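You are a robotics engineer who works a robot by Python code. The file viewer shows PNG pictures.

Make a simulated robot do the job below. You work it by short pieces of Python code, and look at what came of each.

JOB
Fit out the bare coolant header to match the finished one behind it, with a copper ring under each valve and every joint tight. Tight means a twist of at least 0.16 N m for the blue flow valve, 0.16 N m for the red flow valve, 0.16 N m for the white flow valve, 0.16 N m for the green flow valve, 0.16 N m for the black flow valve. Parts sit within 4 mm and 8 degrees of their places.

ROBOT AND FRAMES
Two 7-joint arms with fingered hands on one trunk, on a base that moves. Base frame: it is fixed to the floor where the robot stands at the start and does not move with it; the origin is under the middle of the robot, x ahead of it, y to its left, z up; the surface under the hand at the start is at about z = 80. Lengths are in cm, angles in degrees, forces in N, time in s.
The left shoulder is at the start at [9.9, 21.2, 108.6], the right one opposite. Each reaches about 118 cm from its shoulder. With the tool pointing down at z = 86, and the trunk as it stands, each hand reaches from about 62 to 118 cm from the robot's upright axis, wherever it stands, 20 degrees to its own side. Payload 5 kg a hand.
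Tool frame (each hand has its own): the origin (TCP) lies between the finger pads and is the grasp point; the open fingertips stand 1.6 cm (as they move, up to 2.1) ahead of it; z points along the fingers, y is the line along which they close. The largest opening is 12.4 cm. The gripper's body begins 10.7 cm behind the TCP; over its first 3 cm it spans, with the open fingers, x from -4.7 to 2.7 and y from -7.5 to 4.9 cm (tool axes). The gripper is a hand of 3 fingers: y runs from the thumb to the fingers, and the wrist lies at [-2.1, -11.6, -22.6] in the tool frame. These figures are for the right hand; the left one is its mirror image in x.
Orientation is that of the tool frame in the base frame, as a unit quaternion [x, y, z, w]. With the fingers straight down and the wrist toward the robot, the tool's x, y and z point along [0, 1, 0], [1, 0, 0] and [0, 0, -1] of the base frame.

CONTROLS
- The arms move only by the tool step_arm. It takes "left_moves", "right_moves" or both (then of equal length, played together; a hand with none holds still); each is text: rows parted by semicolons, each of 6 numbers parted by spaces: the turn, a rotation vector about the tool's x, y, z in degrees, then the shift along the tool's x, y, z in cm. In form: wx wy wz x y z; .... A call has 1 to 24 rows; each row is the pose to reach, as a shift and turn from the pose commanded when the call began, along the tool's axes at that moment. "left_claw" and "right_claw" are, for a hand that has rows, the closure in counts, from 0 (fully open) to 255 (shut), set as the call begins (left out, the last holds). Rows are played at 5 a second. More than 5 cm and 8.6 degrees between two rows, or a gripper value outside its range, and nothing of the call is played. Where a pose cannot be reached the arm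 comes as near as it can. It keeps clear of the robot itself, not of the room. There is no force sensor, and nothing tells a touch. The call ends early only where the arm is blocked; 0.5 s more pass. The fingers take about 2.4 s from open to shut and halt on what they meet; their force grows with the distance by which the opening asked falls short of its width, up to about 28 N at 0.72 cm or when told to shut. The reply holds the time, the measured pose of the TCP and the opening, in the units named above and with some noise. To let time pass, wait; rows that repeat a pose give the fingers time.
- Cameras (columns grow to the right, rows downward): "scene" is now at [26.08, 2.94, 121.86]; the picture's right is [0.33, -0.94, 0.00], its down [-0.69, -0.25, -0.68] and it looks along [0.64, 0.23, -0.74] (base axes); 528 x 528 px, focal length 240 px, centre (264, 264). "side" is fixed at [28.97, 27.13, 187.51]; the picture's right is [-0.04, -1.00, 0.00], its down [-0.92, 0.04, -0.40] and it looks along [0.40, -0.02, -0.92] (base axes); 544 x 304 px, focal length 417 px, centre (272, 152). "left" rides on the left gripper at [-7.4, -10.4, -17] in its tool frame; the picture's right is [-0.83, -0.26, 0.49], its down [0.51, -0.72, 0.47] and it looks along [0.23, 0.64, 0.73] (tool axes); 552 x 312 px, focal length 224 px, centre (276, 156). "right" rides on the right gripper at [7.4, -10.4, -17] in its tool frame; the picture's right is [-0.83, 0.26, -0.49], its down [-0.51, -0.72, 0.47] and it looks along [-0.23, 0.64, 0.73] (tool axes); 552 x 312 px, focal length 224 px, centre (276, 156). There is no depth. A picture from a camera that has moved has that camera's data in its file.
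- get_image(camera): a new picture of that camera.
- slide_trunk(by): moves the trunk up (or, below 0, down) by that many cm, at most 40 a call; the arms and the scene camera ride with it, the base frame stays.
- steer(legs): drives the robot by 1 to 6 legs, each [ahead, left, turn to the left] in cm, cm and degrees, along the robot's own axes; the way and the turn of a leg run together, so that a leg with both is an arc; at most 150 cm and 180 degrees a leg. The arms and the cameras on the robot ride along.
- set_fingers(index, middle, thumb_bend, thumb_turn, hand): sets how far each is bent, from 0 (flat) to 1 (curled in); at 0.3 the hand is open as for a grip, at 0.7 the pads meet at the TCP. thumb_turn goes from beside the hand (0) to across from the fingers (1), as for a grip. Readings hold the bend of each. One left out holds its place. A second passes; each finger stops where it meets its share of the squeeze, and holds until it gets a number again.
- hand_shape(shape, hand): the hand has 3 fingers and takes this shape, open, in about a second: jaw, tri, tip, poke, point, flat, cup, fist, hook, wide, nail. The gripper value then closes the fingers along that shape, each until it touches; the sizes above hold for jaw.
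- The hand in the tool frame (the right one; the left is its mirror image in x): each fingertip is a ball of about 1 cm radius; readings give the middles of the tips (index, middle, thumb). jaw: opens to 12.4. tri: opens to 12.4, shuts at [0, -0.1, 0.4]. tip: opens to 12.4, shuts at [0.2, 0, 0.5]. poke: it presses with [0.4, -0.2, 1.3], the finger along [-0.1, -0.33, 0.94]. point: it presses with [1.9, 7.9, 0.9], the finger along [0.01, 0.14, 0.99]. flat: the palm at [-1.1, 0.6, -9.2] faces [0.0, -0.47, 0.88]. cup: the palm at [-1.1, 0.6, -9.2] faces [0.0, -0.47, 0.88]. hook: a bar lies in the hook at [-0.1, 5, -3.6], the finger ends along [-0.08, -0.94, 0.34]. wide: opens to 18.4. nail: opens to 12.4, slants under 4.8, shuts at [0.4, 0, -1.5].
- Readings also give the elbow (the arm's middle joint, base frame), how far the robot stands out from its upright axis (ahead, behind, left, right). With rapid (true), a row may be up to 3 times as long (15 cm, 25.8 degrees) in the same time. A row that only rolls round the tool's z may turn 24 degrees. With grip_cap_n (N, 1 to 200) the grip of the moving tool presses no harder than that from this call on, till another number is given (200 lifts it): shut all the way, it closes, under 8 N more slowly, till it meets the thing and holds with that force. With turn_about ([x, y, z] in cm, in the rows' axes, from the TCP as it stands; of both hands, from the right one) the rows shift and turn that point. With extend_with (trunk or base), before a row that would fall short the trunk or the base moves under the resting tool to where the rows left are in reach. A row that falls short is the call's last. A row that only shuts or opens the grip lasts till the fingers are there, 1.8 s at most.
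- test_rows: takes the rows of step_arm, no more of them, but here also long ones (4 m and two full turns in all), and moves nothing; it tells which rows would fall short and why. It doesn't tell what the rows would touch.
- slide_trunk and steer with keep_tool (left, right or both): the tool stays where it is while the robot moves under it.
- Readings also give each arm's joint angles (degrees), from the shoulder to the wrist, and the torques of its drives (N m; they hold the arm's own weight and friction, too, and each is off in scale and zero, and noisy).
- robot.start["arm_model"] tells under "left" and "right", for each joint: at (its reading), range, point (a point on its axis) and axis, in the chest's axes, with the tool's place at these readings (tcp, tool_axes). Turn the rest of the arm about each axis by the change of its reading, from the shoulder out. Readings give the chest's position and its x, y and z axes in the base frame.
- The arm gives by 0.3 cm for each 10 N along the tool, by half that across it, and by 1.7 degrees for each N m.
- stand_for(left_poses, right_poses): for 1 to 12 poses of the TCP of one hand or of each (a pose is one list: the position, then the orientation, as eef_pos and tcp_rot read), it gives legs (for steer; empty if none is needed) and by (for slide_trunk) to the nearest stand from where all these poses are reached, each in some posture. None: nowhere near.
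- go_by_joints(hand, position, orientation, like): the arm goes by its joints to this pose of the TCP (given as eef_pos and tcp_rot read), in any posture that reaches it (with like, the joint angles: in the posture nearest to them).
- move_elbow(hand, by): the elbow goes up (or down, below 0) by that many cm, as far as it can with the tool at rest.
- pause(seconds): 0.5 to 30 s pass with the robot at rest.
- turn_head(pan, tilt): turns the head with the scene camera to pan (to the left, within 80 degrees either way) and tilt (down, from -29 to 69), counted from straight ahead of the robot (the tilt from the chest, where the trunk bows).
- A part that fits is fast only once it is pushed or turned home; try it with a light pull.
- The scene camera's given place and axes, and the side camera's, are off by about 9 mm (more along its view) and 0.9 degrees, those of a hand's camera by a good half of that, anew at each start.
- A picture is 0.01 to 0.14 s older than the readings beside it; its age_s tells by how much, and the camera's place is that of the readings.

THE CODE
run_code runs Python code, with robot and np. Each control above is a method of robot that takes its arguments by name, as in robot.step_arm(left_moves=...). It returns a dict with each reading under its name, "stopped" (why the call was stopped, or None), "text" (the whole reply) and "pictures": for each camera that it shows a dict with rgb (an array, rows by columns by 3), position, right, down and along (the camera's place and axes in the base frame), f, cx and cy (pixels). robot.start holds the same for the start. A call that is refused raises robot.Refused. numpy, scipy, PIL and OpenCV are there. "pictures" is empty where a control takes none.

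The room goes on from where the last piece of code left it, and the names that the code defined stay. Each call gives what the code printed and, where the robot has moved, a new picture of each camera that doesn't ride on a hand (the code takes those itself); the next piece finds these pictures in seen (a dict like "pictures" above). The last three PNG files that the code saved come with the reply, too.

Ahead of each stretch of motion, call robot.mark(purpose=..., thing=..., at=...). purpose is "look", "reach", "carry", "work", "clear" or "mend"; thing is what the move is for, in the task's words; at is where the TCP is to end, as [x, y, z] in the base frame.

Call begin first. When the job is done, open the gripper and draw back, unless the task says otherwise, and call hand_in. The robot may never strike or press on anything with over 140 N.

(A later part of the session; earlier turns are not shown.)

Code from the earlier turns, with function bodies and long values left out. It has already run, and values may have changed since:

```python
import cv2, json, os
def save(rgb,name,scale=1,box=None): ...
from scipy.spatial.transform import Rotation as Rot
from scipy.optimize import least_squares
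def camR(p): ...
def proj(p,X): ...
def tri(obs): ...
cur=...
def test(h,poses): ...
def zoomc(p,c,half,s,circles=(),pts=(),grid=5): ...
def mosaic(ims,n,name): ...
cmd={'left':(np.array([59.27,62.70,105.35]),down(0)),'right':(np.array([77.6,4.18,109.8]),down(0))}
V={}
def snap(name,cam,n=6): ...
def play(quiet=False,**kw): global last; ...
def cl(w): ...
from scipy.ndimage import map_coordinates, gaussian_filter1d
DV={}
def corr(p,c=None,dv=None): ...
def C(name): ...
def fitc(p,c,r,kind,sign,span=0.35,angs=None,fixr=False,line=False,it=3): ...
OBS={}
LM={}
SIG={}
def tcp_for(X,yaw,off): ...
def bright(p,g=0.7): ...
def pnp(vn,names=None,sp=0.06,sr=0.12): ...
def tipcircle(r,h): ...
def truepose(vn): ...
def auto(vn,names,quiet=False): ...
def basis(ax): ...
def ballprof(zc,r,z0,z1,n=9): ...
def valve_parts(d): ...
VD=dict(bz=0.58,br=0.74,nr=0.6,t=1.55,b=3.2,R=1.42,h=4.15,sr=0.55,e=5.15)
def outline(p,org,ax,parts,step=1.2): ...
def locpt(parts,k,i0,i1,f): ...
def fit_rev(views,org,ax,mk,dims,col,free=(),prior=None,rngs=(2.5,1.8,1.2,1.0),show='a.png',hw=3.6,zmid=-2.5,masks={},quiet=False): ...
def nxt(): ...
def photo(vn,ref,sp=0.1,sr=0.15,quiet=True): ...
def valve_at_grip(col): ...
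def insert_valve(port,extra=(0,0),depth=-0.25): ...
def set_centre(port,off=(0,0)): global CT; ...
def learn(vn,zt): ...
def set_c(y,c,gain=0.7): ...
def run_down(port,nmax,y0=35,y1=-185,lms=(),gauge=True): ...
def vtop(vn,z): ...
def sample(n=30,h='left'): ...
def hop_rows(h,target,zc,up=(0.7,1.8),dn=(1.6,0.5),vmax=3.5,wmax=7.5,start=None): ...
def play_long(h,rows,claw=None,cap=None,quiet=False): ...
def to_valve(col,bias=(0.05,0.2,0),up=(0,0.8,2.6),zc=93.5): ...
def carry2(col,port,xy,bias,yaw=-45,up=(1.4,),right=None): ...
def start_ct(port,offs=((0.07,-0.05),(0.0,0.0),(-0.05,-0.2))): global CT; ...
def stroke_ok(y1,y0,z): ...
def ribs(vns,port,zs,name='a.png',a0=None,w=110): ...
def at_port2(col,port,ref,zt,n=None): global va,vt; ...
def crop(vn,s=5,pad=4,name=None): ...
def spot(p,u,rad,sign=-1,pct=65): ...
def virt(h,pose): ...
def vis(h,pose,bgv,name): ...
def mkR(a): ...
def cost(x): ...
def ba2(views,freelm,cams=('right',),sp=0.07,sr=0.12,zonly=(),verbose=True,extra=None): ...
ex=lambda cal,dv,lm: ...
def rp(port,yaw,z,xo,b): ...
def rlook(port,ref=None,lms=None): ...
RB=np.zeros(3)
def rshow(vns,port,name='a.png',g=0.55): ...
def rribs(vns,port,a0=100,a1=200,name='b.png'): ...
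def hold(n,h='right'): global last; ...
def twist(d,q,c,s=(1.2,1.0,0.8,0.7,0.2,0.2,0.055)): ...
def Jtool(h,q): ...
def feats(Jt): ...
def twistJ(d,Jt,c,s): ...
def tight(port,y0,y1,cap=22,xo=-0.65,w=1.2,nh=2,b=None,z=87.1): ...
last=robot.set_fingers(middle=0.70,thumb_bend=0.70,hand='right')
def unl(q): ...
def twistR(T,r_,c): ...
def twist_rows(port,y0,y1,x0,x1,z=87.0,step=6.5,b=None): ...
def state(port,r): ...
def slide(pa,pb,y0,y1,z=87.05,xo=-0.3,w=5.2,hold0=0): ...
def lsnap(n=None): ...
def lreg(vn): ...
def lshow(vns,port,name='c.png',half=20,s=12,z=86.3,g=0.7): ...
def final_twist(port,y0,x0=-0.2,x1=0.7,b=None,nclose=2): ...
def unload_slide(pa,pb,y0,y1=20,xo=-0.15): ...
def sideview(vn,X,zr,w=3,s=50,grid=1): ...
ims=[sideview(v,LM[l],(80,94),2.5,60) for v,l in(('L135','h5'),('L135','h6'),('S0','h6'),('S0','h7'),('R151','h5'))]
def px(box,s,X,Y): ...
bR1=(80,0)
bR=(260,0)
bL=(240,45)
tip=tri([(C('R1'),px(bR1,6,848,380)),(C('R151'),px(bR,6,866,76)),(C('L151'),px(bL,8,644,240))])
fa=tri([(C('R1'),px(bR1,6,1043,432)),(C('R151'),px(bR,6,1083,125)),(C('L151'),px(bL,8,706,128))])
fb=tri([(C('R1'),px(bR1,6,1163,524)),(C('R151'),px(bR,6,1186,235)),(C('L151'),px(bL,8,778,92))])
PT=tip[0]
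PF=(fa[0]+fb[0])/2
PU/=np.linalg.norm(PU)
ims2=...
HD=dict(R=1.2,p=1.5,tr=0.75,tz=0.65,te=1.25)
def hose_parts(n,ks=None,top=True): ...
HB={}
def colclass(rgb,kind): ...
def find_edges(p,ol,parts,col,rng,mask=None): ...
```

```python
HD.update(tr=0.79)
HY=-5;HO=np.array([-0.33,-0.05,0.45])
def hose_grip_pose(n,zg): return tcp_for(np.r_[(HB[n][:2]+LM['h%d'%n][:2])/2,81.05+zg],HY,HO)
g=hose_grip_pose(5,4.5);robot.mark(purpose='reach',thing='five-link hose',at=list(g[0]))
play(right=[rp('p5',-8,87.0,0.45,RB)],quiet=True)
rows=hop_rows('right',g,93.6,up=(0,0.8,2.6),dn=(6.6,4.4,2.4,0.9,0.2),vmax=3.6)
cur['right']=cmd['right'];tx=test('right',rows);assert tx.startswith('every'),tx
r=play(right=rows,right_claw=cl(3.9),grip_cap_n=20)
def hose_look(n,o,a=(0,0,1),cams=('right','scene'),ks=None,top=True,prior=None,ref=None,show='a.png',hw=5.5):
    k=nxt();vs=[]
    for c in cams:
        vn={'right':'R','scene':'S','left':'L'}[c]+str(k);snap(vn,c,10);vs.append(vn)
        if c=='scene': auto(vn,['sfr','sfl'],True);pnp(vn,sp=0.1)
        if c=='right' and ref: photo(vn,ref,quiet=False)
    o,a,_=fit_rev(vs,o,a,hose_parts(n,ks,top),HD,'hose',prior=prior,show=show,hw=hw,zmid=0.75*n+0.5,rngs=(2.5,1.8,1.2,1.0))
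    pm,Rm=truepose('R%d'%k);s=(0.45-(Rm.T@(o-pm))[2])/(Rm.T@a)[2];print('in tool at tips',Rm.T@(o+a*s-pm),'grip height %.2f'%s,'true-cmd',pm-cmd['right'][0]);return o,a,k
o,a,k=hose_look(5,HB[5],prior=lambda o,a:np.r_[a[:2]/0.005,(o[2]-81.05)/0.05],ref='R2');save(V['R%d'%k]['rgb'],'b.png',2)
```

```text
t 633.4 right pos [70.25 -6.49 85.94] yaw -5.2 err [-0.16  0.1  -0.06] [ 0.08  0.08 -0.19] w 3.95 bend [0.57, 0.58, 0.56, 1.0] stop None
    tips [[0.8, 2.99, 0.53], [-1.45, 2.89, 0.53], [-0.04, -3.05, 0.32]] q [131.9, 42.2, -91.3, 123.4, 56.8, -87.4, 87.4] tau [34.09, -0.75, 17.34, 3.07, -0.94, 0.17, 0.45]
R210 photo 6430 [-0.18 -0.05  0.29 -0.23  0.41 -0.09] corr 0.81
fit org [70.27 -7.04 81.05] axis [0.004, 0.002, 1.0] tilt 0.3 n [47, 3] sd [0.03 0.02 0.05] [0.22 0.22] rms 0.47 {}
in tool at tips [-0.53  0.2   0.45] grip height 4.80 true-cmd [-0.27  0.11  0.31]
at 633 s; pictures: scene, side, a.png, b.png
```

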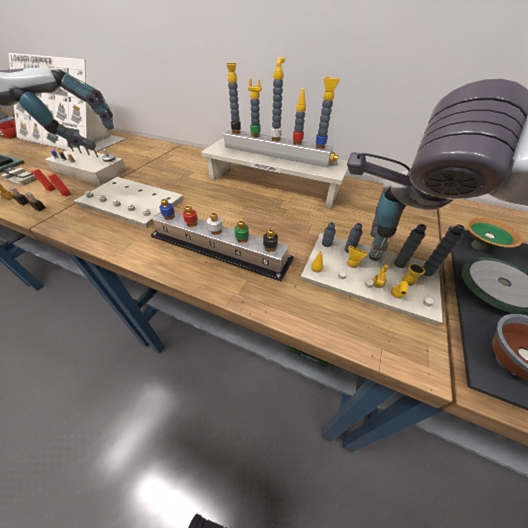

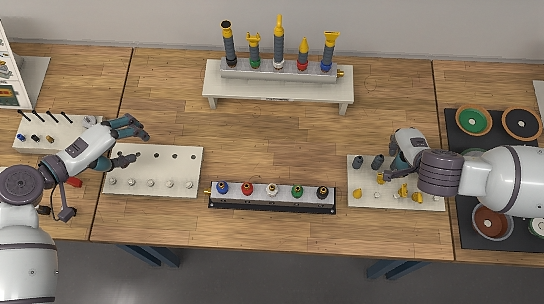

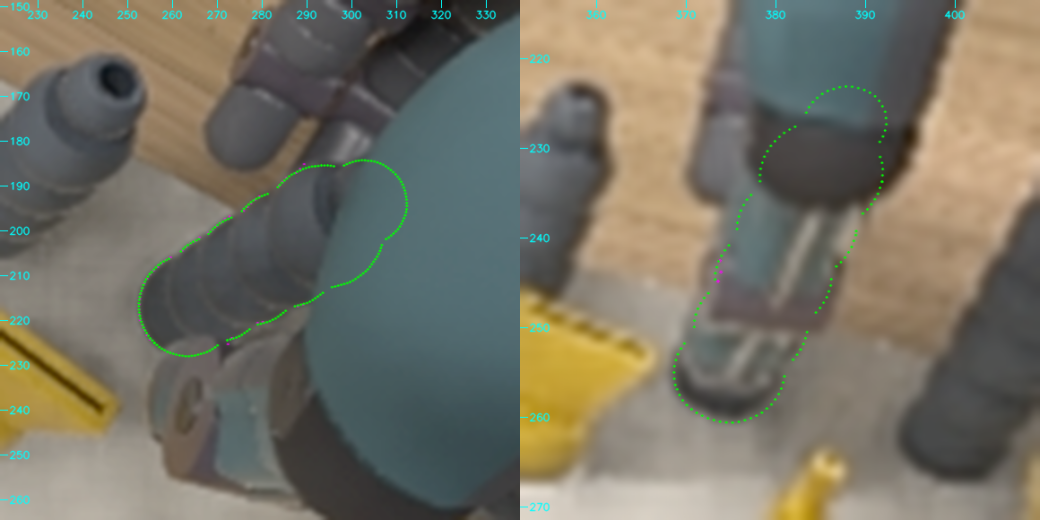

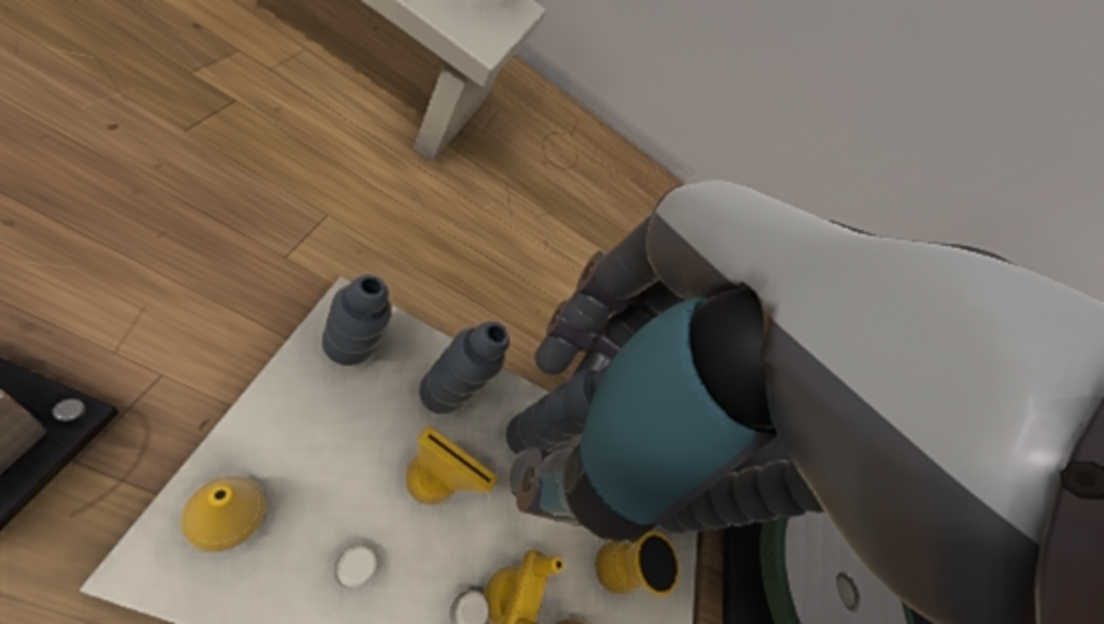

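```python
def tray_lm(vn,names):
    DV.pop(vn,None);p=C(vn);got={}
    for l in names:
        u=proj(p,LM[l]);d=np.linalg.norm(LM[l]-p['position'])
        if not(8<u[0]<544 and 8<u[1]<304): continue
        rad={'h':0.45,'b':0.45,'c':0.3,'t':0.25,'f':1.35,'g':0.95}[l[0]]*224/d
        u2=spot(p,u,max(rad,2.0),1 if l[0]=='g' else -1) if l[0]!='g' else (lambda f:f['uv'] if f else u+99)(fitc(p,LM[l],0.77,'gray',-1))
        got[l]=np.round(u2-u,2).tolist()
        if np.abs(u2-u).max()<3.5: OBS[(vn,l)]=u2;SIG[(vn,l)]=0.35
    pnp(vn,sp=0.08);print(vn,got,DV.get(vn),{l:np.round(proj(C(vn),LM[l])-OBS[(vn,l)],1).tolist() for l in names if (vn,l) in OBS})
tray_lm('R210',['h3','h4','cone','twa','funnel'])
o,a,_=fit_rev(['R210'],HB[5],[0,0,1],hose_parts(5),HD,'hose',prior=lambda o,a:np.r_[a[:2]/0.005,(o[2]-81.05)/0.05],show=None)
pm,Rm=truepose('R210');print(Rm.T@(o+a*4.5-pm),pm-cmd['right'][0])
```

```text
R210 {'h3': [0.16, -0.44], 'h4': [-0.18, -0.67], 'cone': [0.66, -0.68], 'twa': [0.27, -0.86], 'funnel': [-0.38, -3.75]} [-0.06 -0.01  0.    0.03 -0.01 -0.06] {'h3': [0.0, 0.0], 'h4': [0.3, 0.1], 'cone': [-0.1, -0.1], 'twa': [-0.1, 0.0]}
fit org [70.28 -6.88 81.06] axis [0.001, -0.001, 1.0] tilt 0.1 n [48] sd [0.03 0.02 0.05] [0.22 0.21] rms 0.49 {}
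[-0.44  0.07  0.46] [-0.15  0.16  0.02]
at 633 s; pictures: none, as the robot has not moved
```

```python
p0,R=cmd['right'];p1=p0+R@np.array([-0.09,0.1,0])
r=play(right=[(p1,R)]*4,right_claw=cl(0.8),grip_cap_n=8);tc=tipcircle(r,'right');print(tc)
if 1.8<tc[1]<2.25:
    robot.mark(purpose='carry',thing='five-link hose',at=list(np.r_[LM['p1'][:2],92.7]))
    r=play(right=[(p1+[0,0,z],R) for z in(0.4,1.2,2.4,3.6)]);print(tipcircle(r,'right'))
    k=nxt();vn='R%d'%k;snap(vn,'right',10);tray_lm(vn,['h3','h4','cone']);sn='S%d'%k;snap(sn,'scene',10);auto(sn,['sfr','sfl'],True);pnp(sn,sp=0.1)
    def grip_prior(vn,zg,sz=0.1,sa=0.03):
        pm,Rm=truepose(vn);tc=tipcircle(V[vn]['r'],'right')[0]
        return lambda o,a:np.r_[((Rm.T@(o+a*zg-pm))[:2]-tc)/0.08,((Rm.T@(o+a*zg-pm))[2]-0.45)/sz,a[:2]/sa]
    pm,Rm=truepose(vn)
    o,a,_=fit_rev([vn,sn],pm+Rm@[-0.33,-0.05,4.95],[0,0,1],hose_parts(5),HD,'hose',prior=grip_prior(vn,4.5),hw=5.5,zmid=4)
    print('bottom in tool',Rm.T@(o-pm),Rm.T@a)
```

```text
t 634.7 right pos [70.43 -6.6  85.96] yaw -5.2 err [-0.07  0.09 -0.04] [ 0.08  0.08 -0.19] w 1.49 bend [0.67, 0.65, 0.64, 1.0] stop None
    tips [[0.86, 1.49, 0.53], [-1.53, 1.83, 0.49], [0.07, -2.0, 0.43]] q [131.9, 42.3, -91.3, 123.3, 56.7, -87.3, 87.2] tau [33.73, -0.11, 16.41, 1.59, -0.76, 0.28, 0.32]
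(array([-0.57, -0.02]), np.float64(2.0822629826640977))
t 636.0 right pos [70.39 -6.77 89.61] yaw -5.2 err [-0.11 -0.08  0.01] [ 0.08  0.08 -0.19] w 1.54 bend [0.67, 0.65, 0.64, 1.0] stop None
    tips [[0.86, 1.49, 0.53], [-1.61, 1.61, 0.44], [0.06, -1.98, 0.27]] q [134.5, 42.4, -89.5, 123.0, 60.4, -88.7, 85.8] tau [33.97, -0.89, 17.21, 0.09, -0.82, 0.2, 0.21]
(array([-0.45, -0.03]), np.float64(2.011507333991274))
R211 {'h3': [0.32, -1.31], 'h4': [-0.11, -1.3], 'cone': [0.5, -1.97]} [-0.11 -0.04 -0.01 -0.    0.01  0.04] {'h3': [-0.1, 0.1], 'h4': [0.2, 0.1], 'cone': [-0.1, 0.0]}
fit org [70.11 -7.11 84.73] axis [0.022, -0.001, 1.0] tilt 1.2 n [35, 12] sd [0.04 0.03 0.07] [0.38 0.43] rms 0.46 {}
bottom in tool [-0.42 -0.11  4.9 ] [ 0.    0.02 -1.  ]
at 636 s; pictures: scene, side, a.png
```

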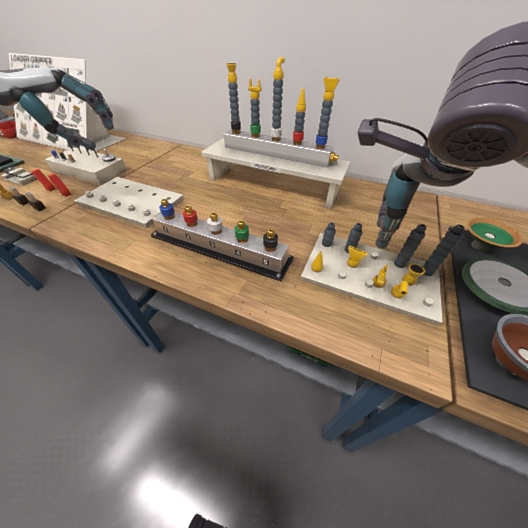

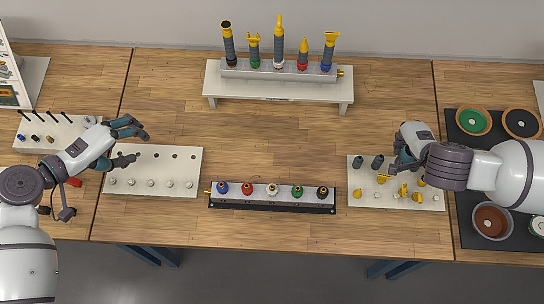

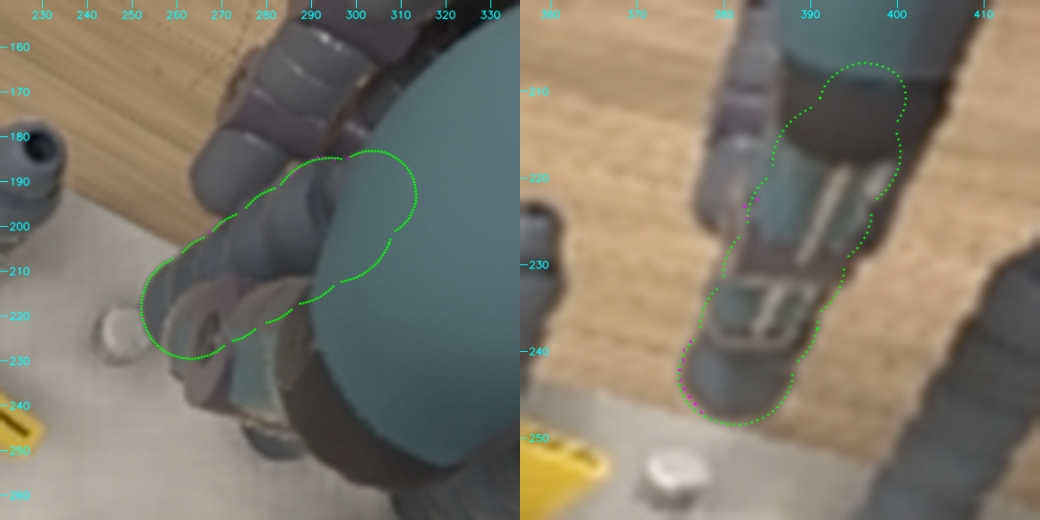

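```python
bot=Rm.T@(o-pm)
def to_port(port,bot,zb=89.7,zc=96.4,up=(1.6,),bias=(0,0,0),yaw=HY):
    g=tcp_for(np.r_[LM[port][:2],zb],yaw,bot)
    rows=hop_rows('right',(g[0]-np.array(bias),g[1]),zc,up=up,dn=(0.9,0.25),vmax=3.8)
    cur['right']=cmd['right'];tx=test('right',rows);assert tx.startswith('every'),tx
    return play(right=rows)
r=to_port('p1',bot,up=(1.6,3.4),bias=(-0.1,0.08,0));print(tipcircle(r,'right'))
k=nxt();vs=['R%d'%k,'S%d'%k,'L%d'%k]
for v,c in zip(vs,('right','scene','left')): snap(v,c,12)
auto(vs[1],['sfr','sfl']);pnp(vs[1],sp=0.1)
ims=[]
for v in vs:
    p=C(v);X=np.r_[LM['p1'][:2],90];half=int(5.5*p['f']/((X-p['position'])@camR(p)[:,2]))+2;ims.append(cv2.resize(zoomc(bright(p),proj(p,X),half,int(540/(2*half))+1,[],[proj(p,LM['b1'])],grid=10),(520,520)))
mosaic(ims,3,'a.png');save(V[vs[2]]['rgb'],'b.png',2);save(V[vs[0]]['rgb'],'c.png',2)
```

```text
t 640.0 right pos [64.48 39.94 94.58] yaw -5.2 err [-0.09  0.12 -0.02] [ 0.08  0.08 -0.19] w 1.29 bend [0.67, 0.66, 0.65, 1.0] stop None
    tips [[0.91, 1.42, 0.46], [-1.5, 1.62, 0.5], [-0.04, -1.96, 0.33]] q [143.1, -14.8, -90.7, 81.8, 69.4, -94.8, 100.6] tau [34.28, 8.0, 17.5, -3.02, -1.01, 0.0, 0.29]
(array([-0.42, -0.03]), np.float64(1.9690130494085964))
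S212 [('sfr', [0.05, 0.15]), ('sfl', [-0.12, -0.21])]
at 640 s; pictures: scene, side, a.png, b.png, c.png
```

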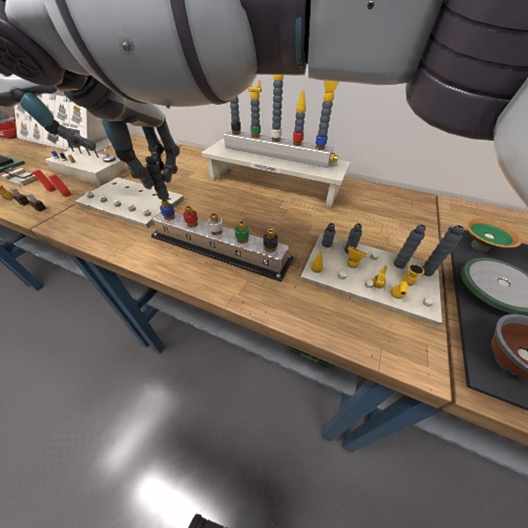

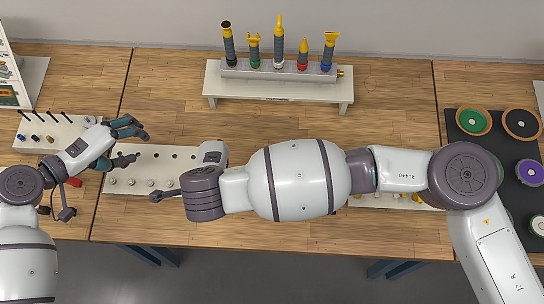

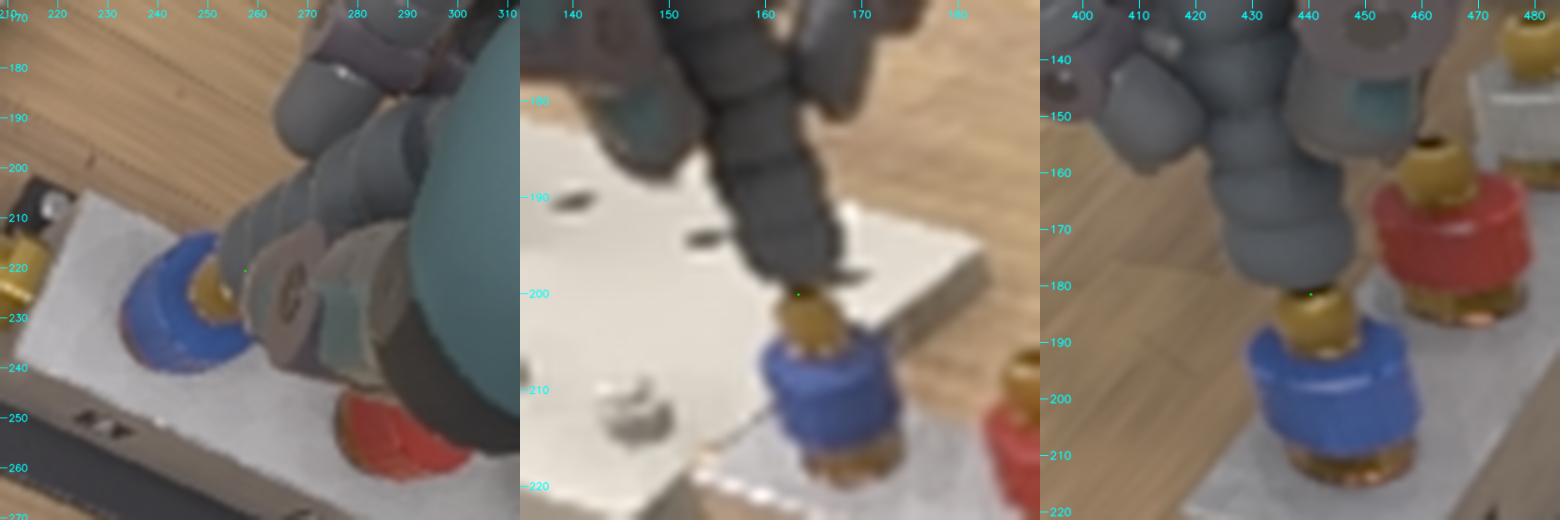

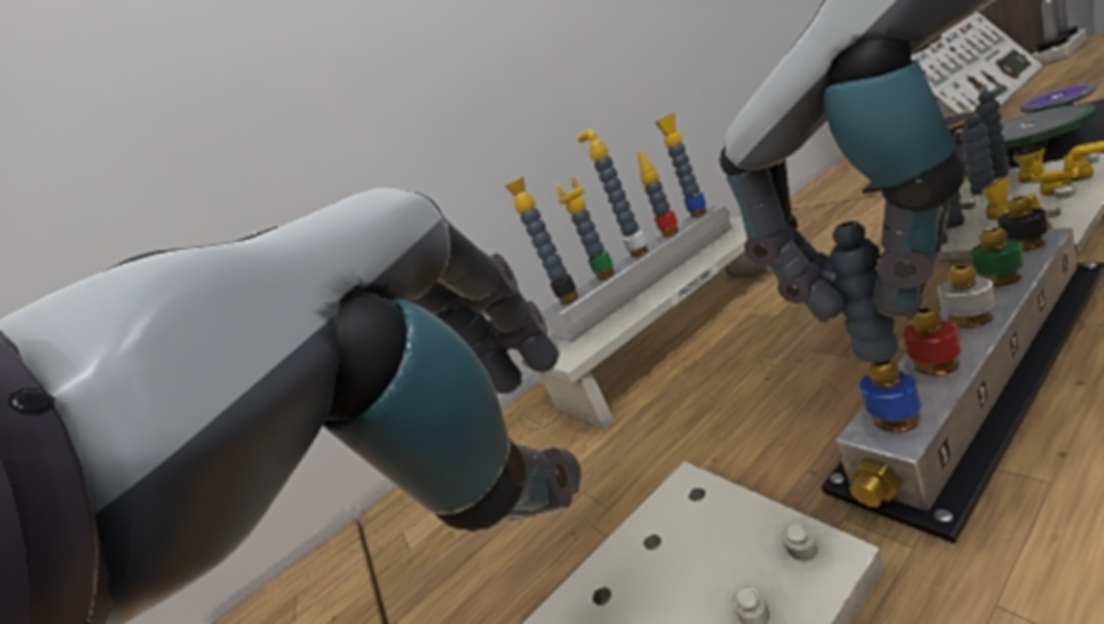

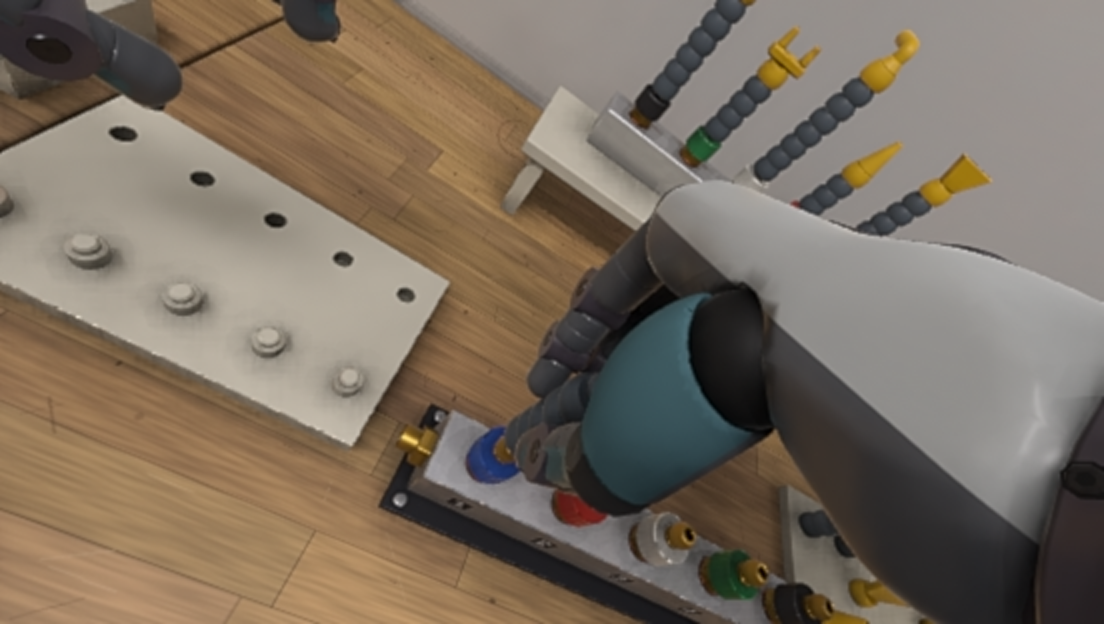

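```python
COL={1:'blue',2:'red',3:'white',4:'green',5:'black'};NL={1:5,2:3,3:7,4:4,5:6};VT=88.98
FITTED=set()
def valve_obj(k):
    P=valve_parts(VD)[:3]
    if k in FITTED: P=[('none',ballprof(-0.5,1.2,-1.25,0.25,7)),P[2]]
    return (np.r_[LM['p%d'%k][:2],VT],np.array([0,0,1.]),P,COL[k])
_cc1=colclass
def colclass(rgb,kind):
    if kind=='none': return False
    return _cc1(rgb,kind)
HANDMASK={}
def hand_mask(vn):
    # the own hand's picture area for the right camera
    if V[vn]['cam']!='right': return None
    poly=np.array([[552,150],[450,120],[365,88],[325,100],[285,128],[262,185],[262,198],[285,196],[288,212],[257,214],[256,240],[285,255],[310,275],[385,225],[440,312],[552,312]],np.float32)
    return lambda u:cv2.pointPolygonTest(poly,(float(u[0]),float(u[1])),True)>-1.0
def reg_objs(vn,objs,sp=0.1,sr=0.15,mask=None,quiet=False):
    mask=mask or hand_mask(vn)
    for rng in(2.0,1.3,1.0):
        p=C(vn);P=[];U=[];N=[];Wt=[]
        for org,ax,parts,col in objs:
            u=proj(p,org)
            if not(0<u[0]<p['rgb'].shape[1] and 0<u[1]<p['rgb'].shape[0]): continue
            Bm=basis(ax)
            for o_,q,w in find_edges(p,outline(p,org,ax,parts),parts,col,rng,mask):
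                P.append(org+Bm@locpt(parts,*o_[:4]));U.append(q);N.append(o_[5]);Wt.append(w)
        if len(P)<10: print(vn,'few edges',len(P));return
        P,U,N,Wt=map(np.array,(P,U,N,Wt));ks=[k for k in OBS if k[0]==vn and k[1] in LM]
        def f(x):
            q=corr(V[vn],dv=x[:6]);z=(((proj(q,P)-U)*N).sum(1)+x[6])*Wt/0.5
            return np.r_[np.sign(z)*np.sqrt(np.log1p(z*z)),x[:6]/np.array([sp]*3+[sr]*3),x[6]/0.3,np.concatenate([(proj(q,LM[k[1]])-OBS[k])/SIG.get(k,0.4) for k in ks]+[np.zeros(0)])]
        so=least_squares(f,np.r_[DV.get(vn,np.zeros(6)),0]+1e-4,x_scale=0.1);DV[vn]=so.x[:6]
    if not quiet: print(vn,'reg',len(P),so.x,'rms %.2f'%np.sqrt(np.mean(so.fun**2)))
def port_views(k,extra=(),kk=None):
    if kk is None:
        kk=nxt()
        for v,c in zip('RSL',('right','scene','left')): snap(v+str(kk),c,12)
    vs=[v+str(kk) for v in'RSL'];objs=[valve_obj(j) for j in range(1,6)]+list(extra)
    for v in vs: reg_objs(v,objs)
    return vs
def hose_at(k,zg,kk=None,sz=0.15,tag=''):
    vs=port_views(k,kk=kk);pm,Rm=truepose(vs[0]);n=NL[k]
    o,a,_=fit_rev(vs,pm+Rm@bot,Rm@axt,hose_parts(n),HD,'hose',prior=grip_prior(vs[0],zg,sz),hw=0.75*n+2.5,zmid=0.75*n-0.5,masks={vs[0]:hand_mask(vs[0])})
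    print(tag,'bottom-port',o[:2]-LM['p%d'%k][:2],'z %.2f'%o[2],'to go %.2f'%(o[2]-87.7),'in tool',Rm.T@(o-pm),'true-cmd',pm-cmd['right'][0]);return o,a,Rm.T@(o-pm),Rm.T@a
axt=np.array([0,0,-1.])
o,a,bot,axt=hose_at(1,4.5,kk=212)
```

```text
R212 reg 231 [ 0.19 -0.05  0.05 -0.   -0.12  0.02  0.06] rms 0.61
S212 reg 219 [ 0.01  0.   -0.01 -0.1  -0.01  0.09 -0.05] rms 0.48
L212 reg 360 [ 0.04 -0.1  -0.06  0.23 -0.03 -0.06  0.08] rms 0.67
fit org [64.52 39.43 89.73] axis [-0.02, -0.004, 1.0] tilt 1.2 n [17, 12, 99] sd [0.01 0.02 0.01] [0.12 0.29] rms 0.59 {}
 bottom-port [ 0.2  -0.05] z 89.73 to go 2.03 in tool [-0.41 -0.05  4.96] true-cmd [0.04 0.01 0.1 ]
at 640 s; pictures: a.png
```

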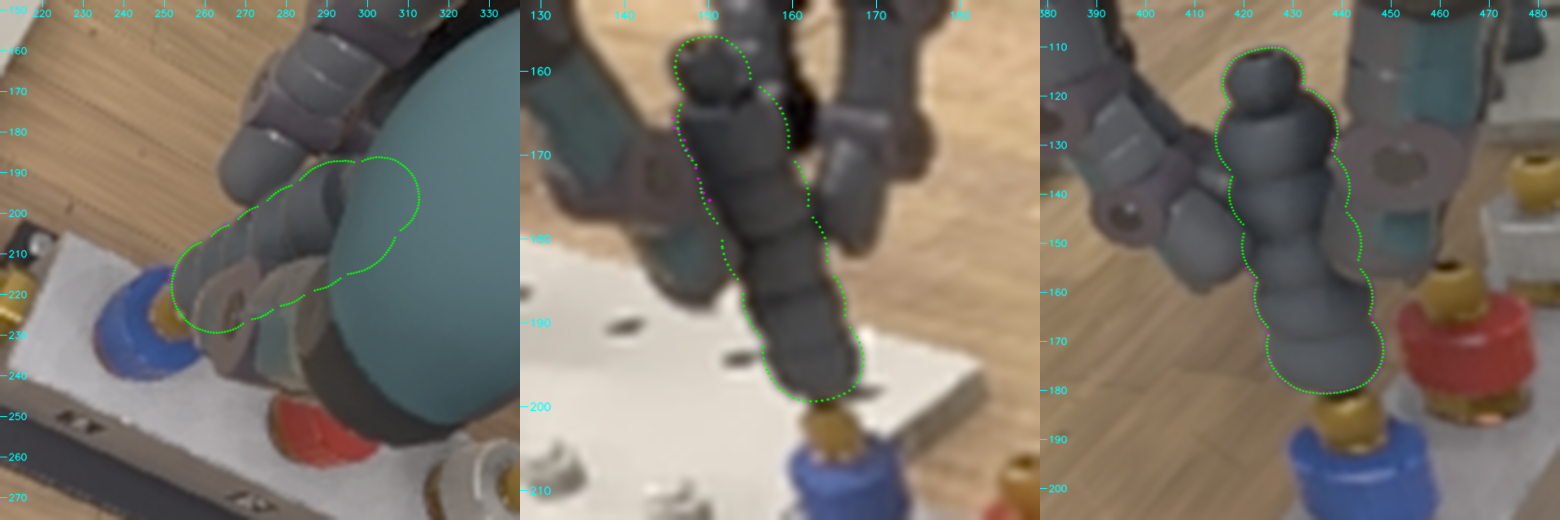

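```python
_cc2=colclass
def colclass(rgb,kind):
    R,G,B=rgb[...,0],rgb[...,1],rgb[...,2];S=R+G+B+1
    if kind=='hose': return ((B-R)/S>-0.018)&((B-R)/S<0.13)&((B-G)/S>-0.012)&(S<350)
    return _cc2(rgb,kind)
def force(r,r0):
    J=Jtool('right',r['right_joint angles']);d=np.array(r['right_joint torques'])-np.array(r0['right_joint torques']);w=twistJ(d,J,[-0.35,0,4.5],(1.5,1.5,0.9,1.3,0.2,0.2,0.15));return np.round(w[:3],1)
def straighten(o,a,tgt,gain=1.0):
    # commanded pose that puts the part's origin over tgt and stands it upright
    p0,R0=cmd['right'];w=np.cross(a,[0,0,1.])*gain;Rr=Rot.from_rotvec(w).as_matrix();return (o+Rr@(p0-o)+np.r_[np.array(tgt[:2])-o[:2],0],Rr@R0)
r0=last;p1,R1=straighten(o,a,LM['p1'])
r=play(right=[(p1+[0,0,z],R1) for z in(-0.25,-0.6,-0.95,-1.25)]);print(force(r,r0))
o,a,bot,axt=hose_at(1,4.5)
```

```text
t 641.2 right pos [64.51 39.99 93.34] yaw -5.3 err [ 0.04  0.1  -0.  ] [ 0.01 -0.09 -0.27] w 1.28 bend [0.67, 0.66, 0.65, 1.0] stop None
    tips [[0.91, 1.42, 0.46], [-1.5, 1.62, 0.5], [-0.04, -1.96, 0.33]] q [142.0, -15.1, -91.1, 81.5, 69.4, -94.7, 100.5] tau [34.98, 8.63, 17.16, -1.06, -0.97, 0.04, 0.14]
[-0.4 -0.2  0. ]
R213 reg 201 [ 0.09 -0.03 -0.09  0.09 -0.06  0.02  0.03] rms 0.63
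S213 reg 201 [-0.02 -0.01  0.01 -0.06  0.01  0.06 -0.03] rms 0.44
L213 reg 301 [ 0.05 -0.11 -0.07  0.24 -0.06 -0.06  0.03] rms 0.69
fit org [64.32 39.56 88.42] axis [-0.002, -0.011, 1.0] tilt 0.6 n [24, 27, 86] sd [0.01 0.01 0.01] [0.11 0.25] rms 0.52 {}
 bottom-port [-0.    0.08] z 88.42 to go 0.72 in tool [-0.32 -0.1   4.93] true-cmd [0.07 0.01 0.  ]
at 641 s; pictures: scene, side, a.png
```

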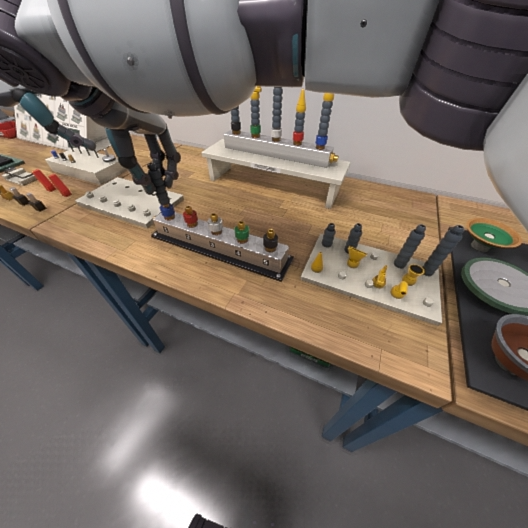

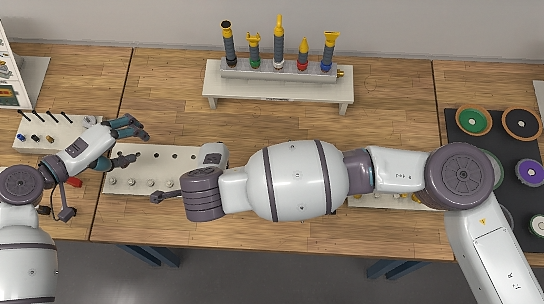

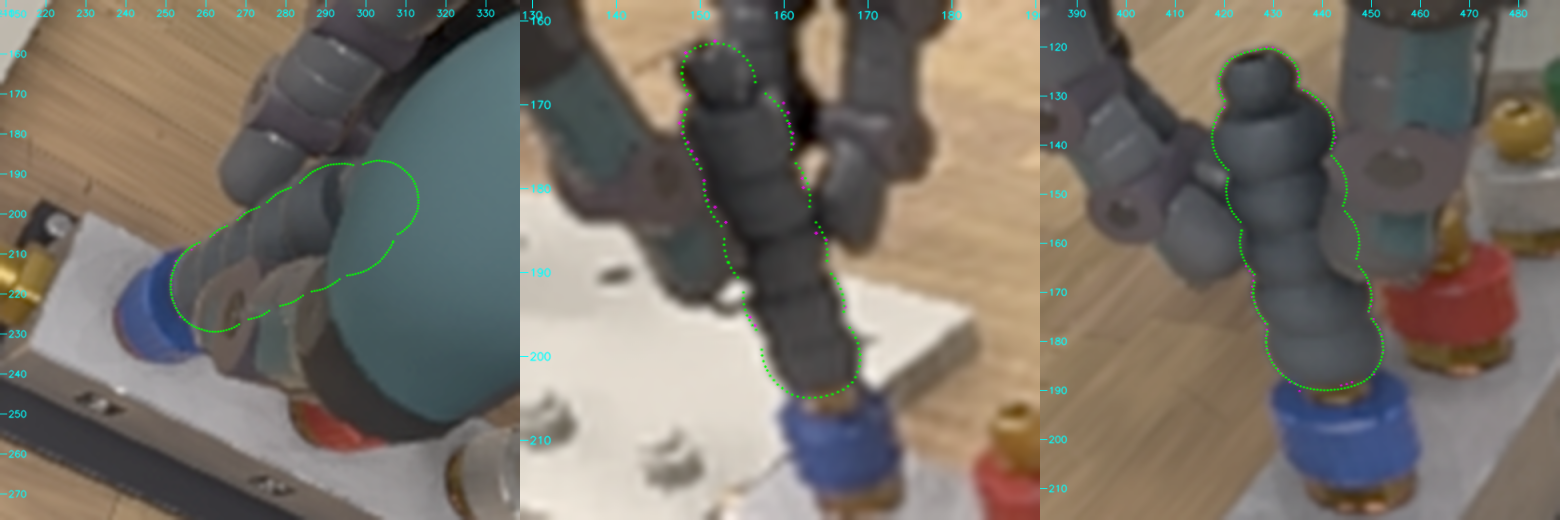

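```python
robot.mark(purpose='work',thing='five-link hose',at=list(cmd['right'][0]-[0,0,0.72]))
p1,R1=cmd['right'];p1=p1+[0,-0.05,0]
r=play(right=[(p1+[0,0,z],R1) for z in(0,-0.2,-0.45,-0.7,-0.95)],right_claw=cl(0.5),grip_cap_n=14);print(force(r,r0))
o,a,bot,axt=hose_at(1,4.5,sz=0.5)
```

```text
t 642.7 right pos [64.46 39.91 92.6 ] yaw -5.3 err [-0.01  0.07  0.21] [ 0.   -0.26 -0.27] w 1.57 bend [0.68, 0.66, 0.64, 1.0] stop None
    tips [[0.76, 1.36, 0.38], [-1.5, 1.62, 0.5], [0.07, -1.88, 0.32]] q [141.4, -14.9, -91.5, 81.9, 68.7, -94.5, 101.0] tau [34.23, 7.32, 16.8, -0.03, -0.45, -0.17, 0.04]
[-1.4 -1.7  0.8]
R214 reg 205 [ 0.08  0.04  0.03  0.02 -0.04 -0.01  0.03] rms 0.63
S214 reg 193 [-0.03 -0.02  0.02 -0.07  0.01  0.07 -0.03] rms 0.43
L214 reg 238 [ 0.06 -0.15 -0.06  0.3  -0.06 -0.04  0.01] rms 0.64
fit org [64.24 39.62 87.7 ] axis [0.01, -0.04, 0.999] tilt 2.4 n [24, 32, 94] sd [0.01 0.01 0.01] [0.11 0.26] rms 0.66 {}
 bottom-port [-0.08  0.13] z 87.70 to go 0.00 in tool [-0.19 -0.2   4.81] true-cmd [ 0.07 -0.03  0.12]
at 643 s; pictures: scene, side, a.png
```

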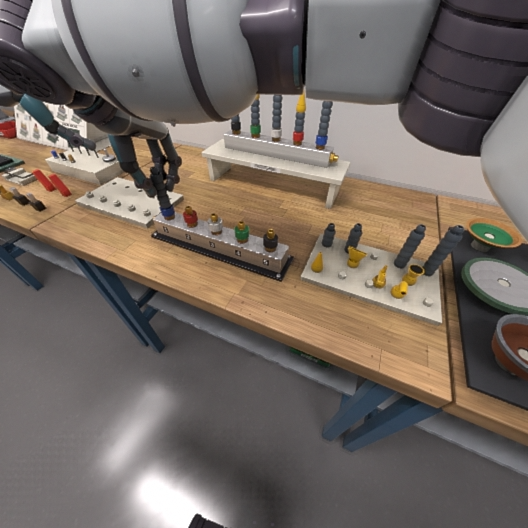

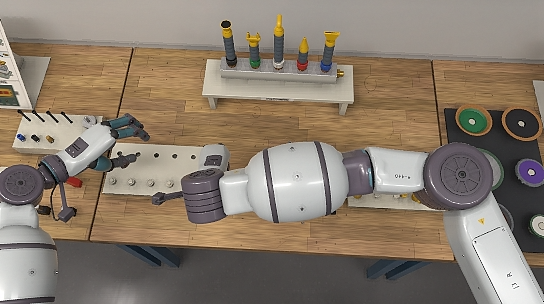

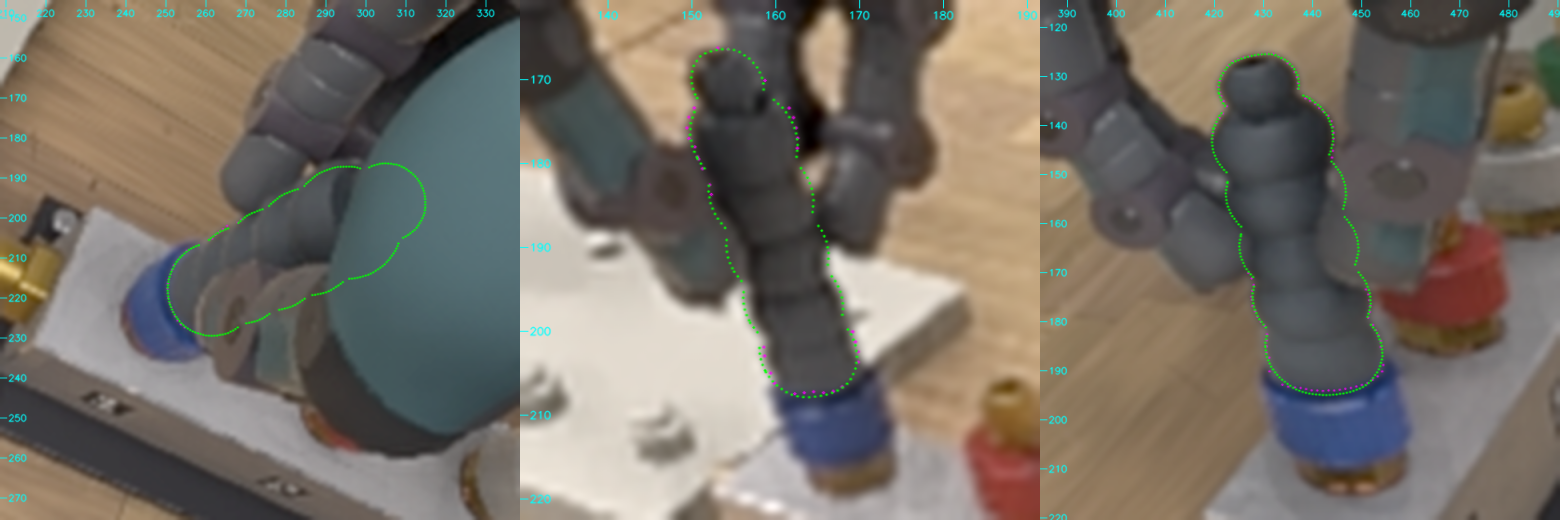

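```python
res={}
for k,X in((1,PF),(2,PT),(3,PT+PU*6.42),(4,PT+PU*12.84),(5,PT+PU*19.26)):
    n=NL[k];vs=['R151','L151','R212','R208']
    def mk(d,n=n):
        P=hose_parts(n,None,False)(HD);g=d['gap']
        return P+[('body',[(-g,1.36),(-g-0.08,1.44),(-g-1.73,1.44),(-g-1.81,1.36)]),('yellow',ballprof(1.5*n+d['nz']+0.75,1.22,1.5*n+d['nz'],1.5*n+d['nz']+1.3,7))]
    try:
        o,a,d=fit_rev(vs,np.r_[X[:2],95.95],[0,0,1],mk,dict(gap=0.2,nz=0.0),COL[k],free=('gap','nz'),prior=lambda o,a:a[:2]/0.005,show='a.png' if k==2 else None,hw=6,zmid=2);res[k]=(o,d)
    except Exception as e: print(k,e)
```

```text
fit org [95.44 11.12 95.88] axis [0.003, -0.002, 1.0] tilt 0.2 n [145, 77, 79, 198] sd [0.02 0.01 0.01] [0.19 0.09] rms 0.57 {'gap': np.float64(0.19), 'nz': np.float64(0.17)}
fit org [96.1  17.49 95.92] axis [0.0, -0.001, 1.0] tilt 0.1 n [118, 66, 71, 138] sd [0.02 0.01 0.01] [0.23 0.12] rms 0.59 {'gap': np.float64(0.22), 'nz': np.float64(0.13)}
fit org [96.74 23.85 95.91] axis [-0.003, 0.0, 1.0] tilt 0.2 n [100, 101, 165, 68] sd [0.02 0.01 0.01] [0.17 0.12] rms 0.59 {'gap': np.float64(0.23), 'nz': np.float64(0.2)}
fit org [97.34 30.24 95.93] axis [-0.001, -0.001, 1.0] tilt 0.1 n [48, 78, 118, 0] sd [0.02 0.01 0.02] [0.23 0.17] rms 0.52 {'gap': np.float64(0.18), 'nz': np.float64(0.21)}
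fit org [97.91 36.63 96.02] axis [0.0, -0.002, 1.0] tilt 0.1 n [0, 94, 115, 0] sd [0.04 0.02 0.02] [0.24 0.15] rms 0.45 {'gap': np.float64(0.18), 'nz': np.float64(0.2)}
at 643 s; pictures: a.png
```

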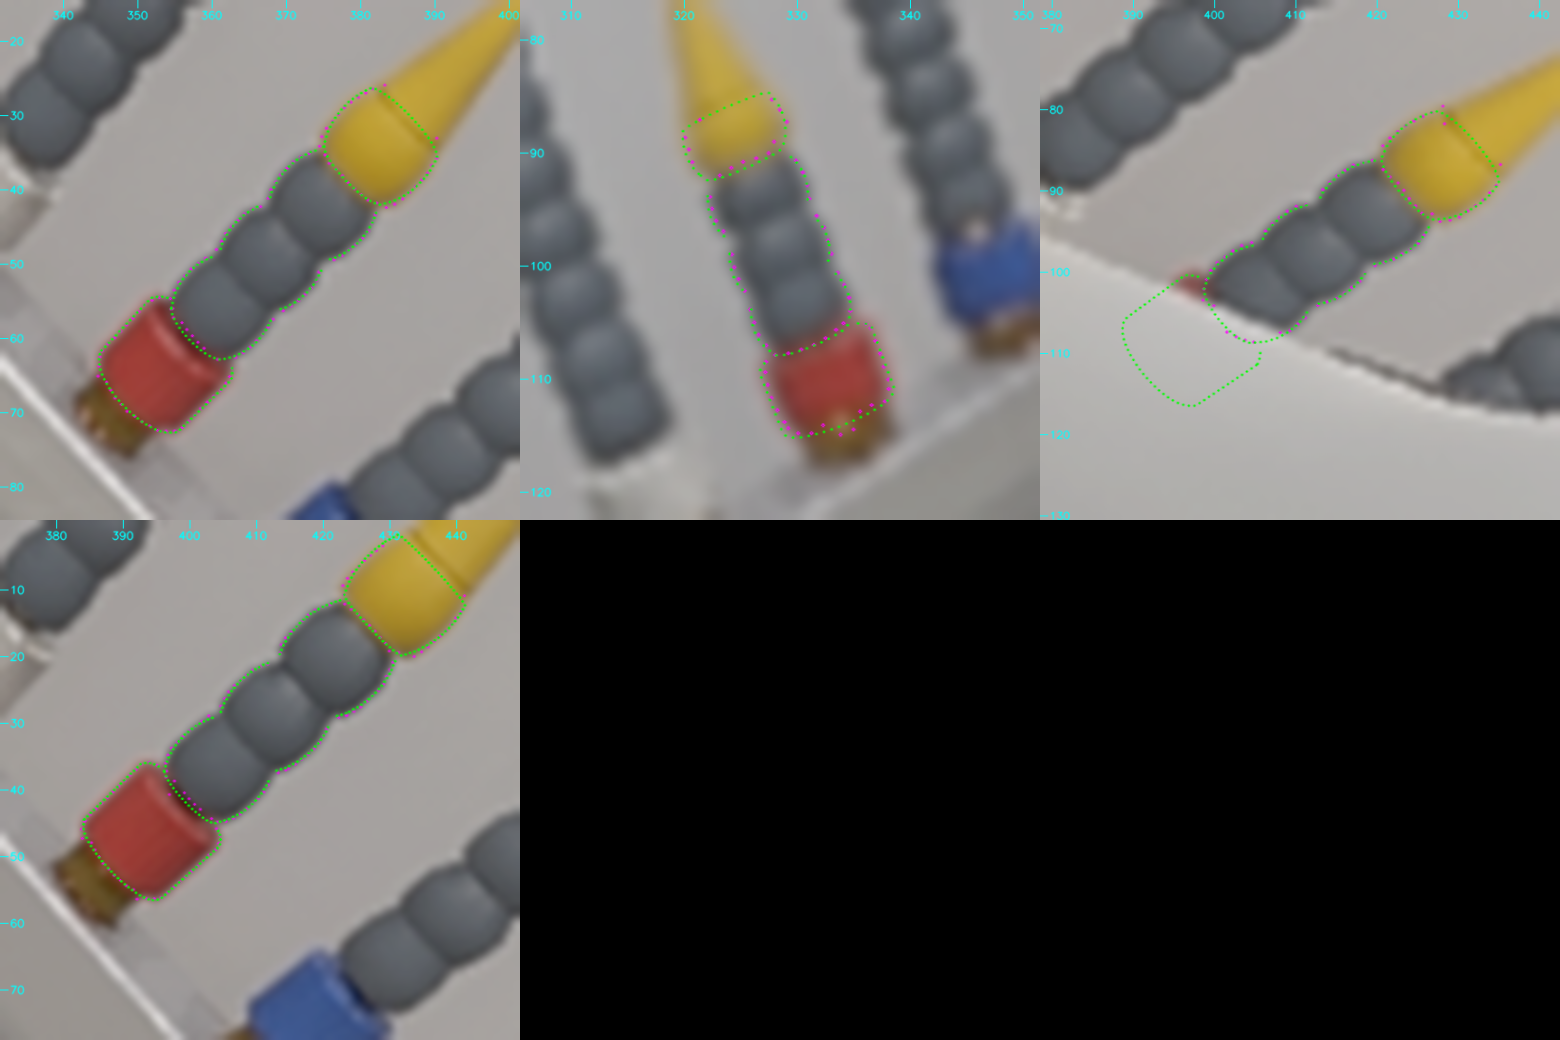

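```python
import inspect
print(last['right_joint torques'],r0['right_joint torques'],force(last,r0))
print(bot,axt)
o,a,b_,a_=hose_at(1,4.5,sz=0.5)
print(o,a)
print(sorted(V.keys())[-10:])
```

```text
[34.23, 7.32, 16.8, -0.03, -0.45, -0.17, 0.04] [34.28, 8.0, 17.5, -3.02, -1.01, 0.0, 0.29] [-1.4 -1.7  0.8]
[-0.19 -0.2   4.81] [-0.05 -0.   -1.  ]
R215 reg 207 [ 0.08  0.04  0.03  0.04 -0.03 -0.01  0.03] rms 0.63
S215 reg 190 [-0.02 -0.02  0.01 -0.07  0.01  0.08 -0.03] rms 0.43
L215 reg 241 [ 0.06 -0.15 -0.05  0.3  -0.06 -0.05  0.02] rms 0.65
fit org [64.24 39.62 87.71] axis [0.01, -0.041, 0.999] tilt 2.4 n [23, 37, 94] sd [0.01 0.01 0.01] [0.11 0.25] rms 0.66 {}
 bottom-port [-0.08  0.13] z 87.71 to go 0.01 in tool [-0.19 -0.2   4.81] true-cmd [ 0.07 -0.03  0.12]
[64.24 39.62 87.71] [ 0.01 -0.04  1.  ]
['S67', 'S67b', 'S7', 'S71', 'S72', 'S75', 'S76', 'S8', 'S97', 'S99']
at 643 s; pictures: a.png
```

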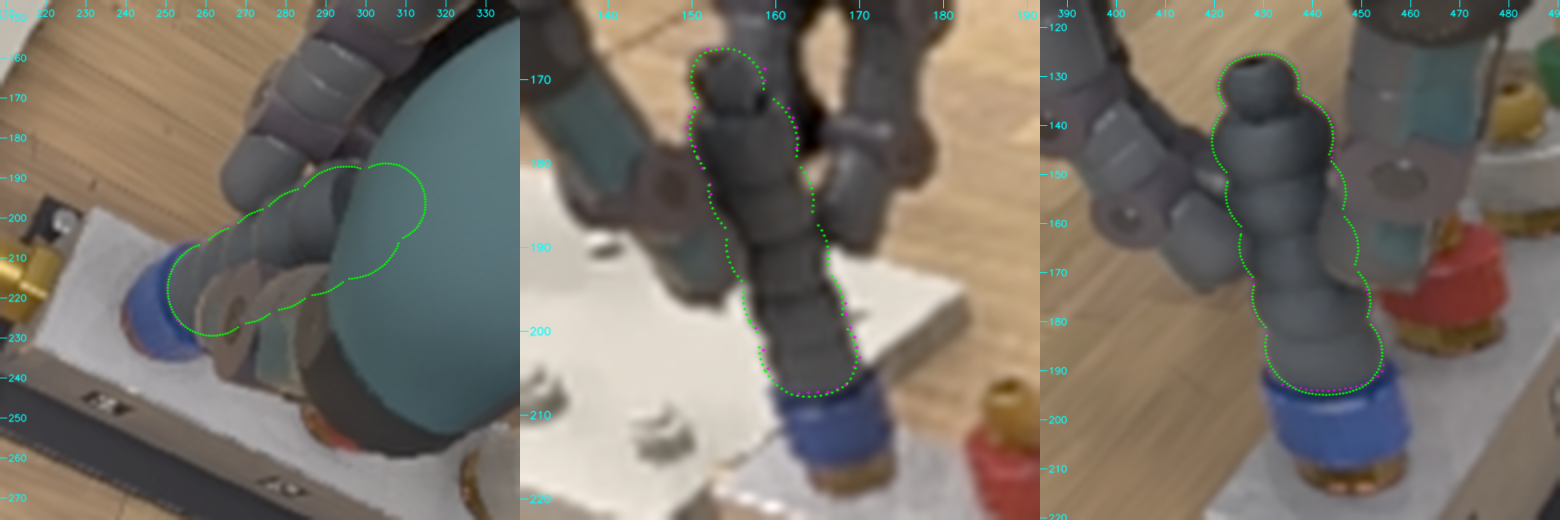

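```python
p,R=straighten(o,a,LM['p1'],gain=0.8)
print(p,cmd['right'][0])
robot.mark(purpose='work',thing='5-link hose on the blue flow valve',at=np.round(p+[0,0,-0.45],1).tolist())
r=play(right=[(p+[0,0,-0.15],R),(p+[0,0,-0.32],R),(p+[0,0,-0.45],R)],grip_cap_n=14)
print(force(r,r0),r['right_fingertips'])
o,a,b_,a_=hose_at(1,4.5,sz=0.5)
```

```text
[64.51 39.86 92.38] [64.47 39.84 92.39]
t 643.5 right pos [64.43 39.94 92.44] yaw -5.2 err [-0.08  0.08  0.51] [-0.    0.02 -0.17] w 1.52 bend [0.69, 0.66, 0.64, 1.0] stop None
    tips [[0.91, 1.3, 0.38], [-1.64, 1.57, 0.45], [0.07, -1.88, 0.32]] q [141.6, -16.0, -91.9, 80.6, 69.0, -95.5, 99.8] tau [29.01, 7.52, 13.03, -0.3, 0.26, -0.14, 0.0]
[-1.1 -0.4  9.7] [[0.91, 1.3, 0.38], [-1.64, 1.57, 0.45], [0.07, -1.88, 0.32]]
R216 reg 208 [ 0.05 -0.18 -0.01  0.04 -0.04 -0.03 -0.01] rms 0.60
S216 reg 193 [-0.01 -0.01  0.01 -0.08  0.01  0.06 -0.06] rms 0.46
L216 reg 250 [ 0.03 -0.14 -0.07  0.28 -0.06 -0.03  0.02] rms 0.63
fit org [64.26 39.58 87.73] axis [0.012, -0.029, 0.999] tilt 1.8 n [26, 42, 90] sd [0.01 0.01 0.01] [0.11 0.23] rms 0.64 {}
 bottom-port [-0.06  0.09] z 87.73 to go 0.03 in tool [-0.13 -0.16  4.77] true-cmd [-0.03 -0.    0.55]
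at 644 s; pictures: scene, side, a.png
```

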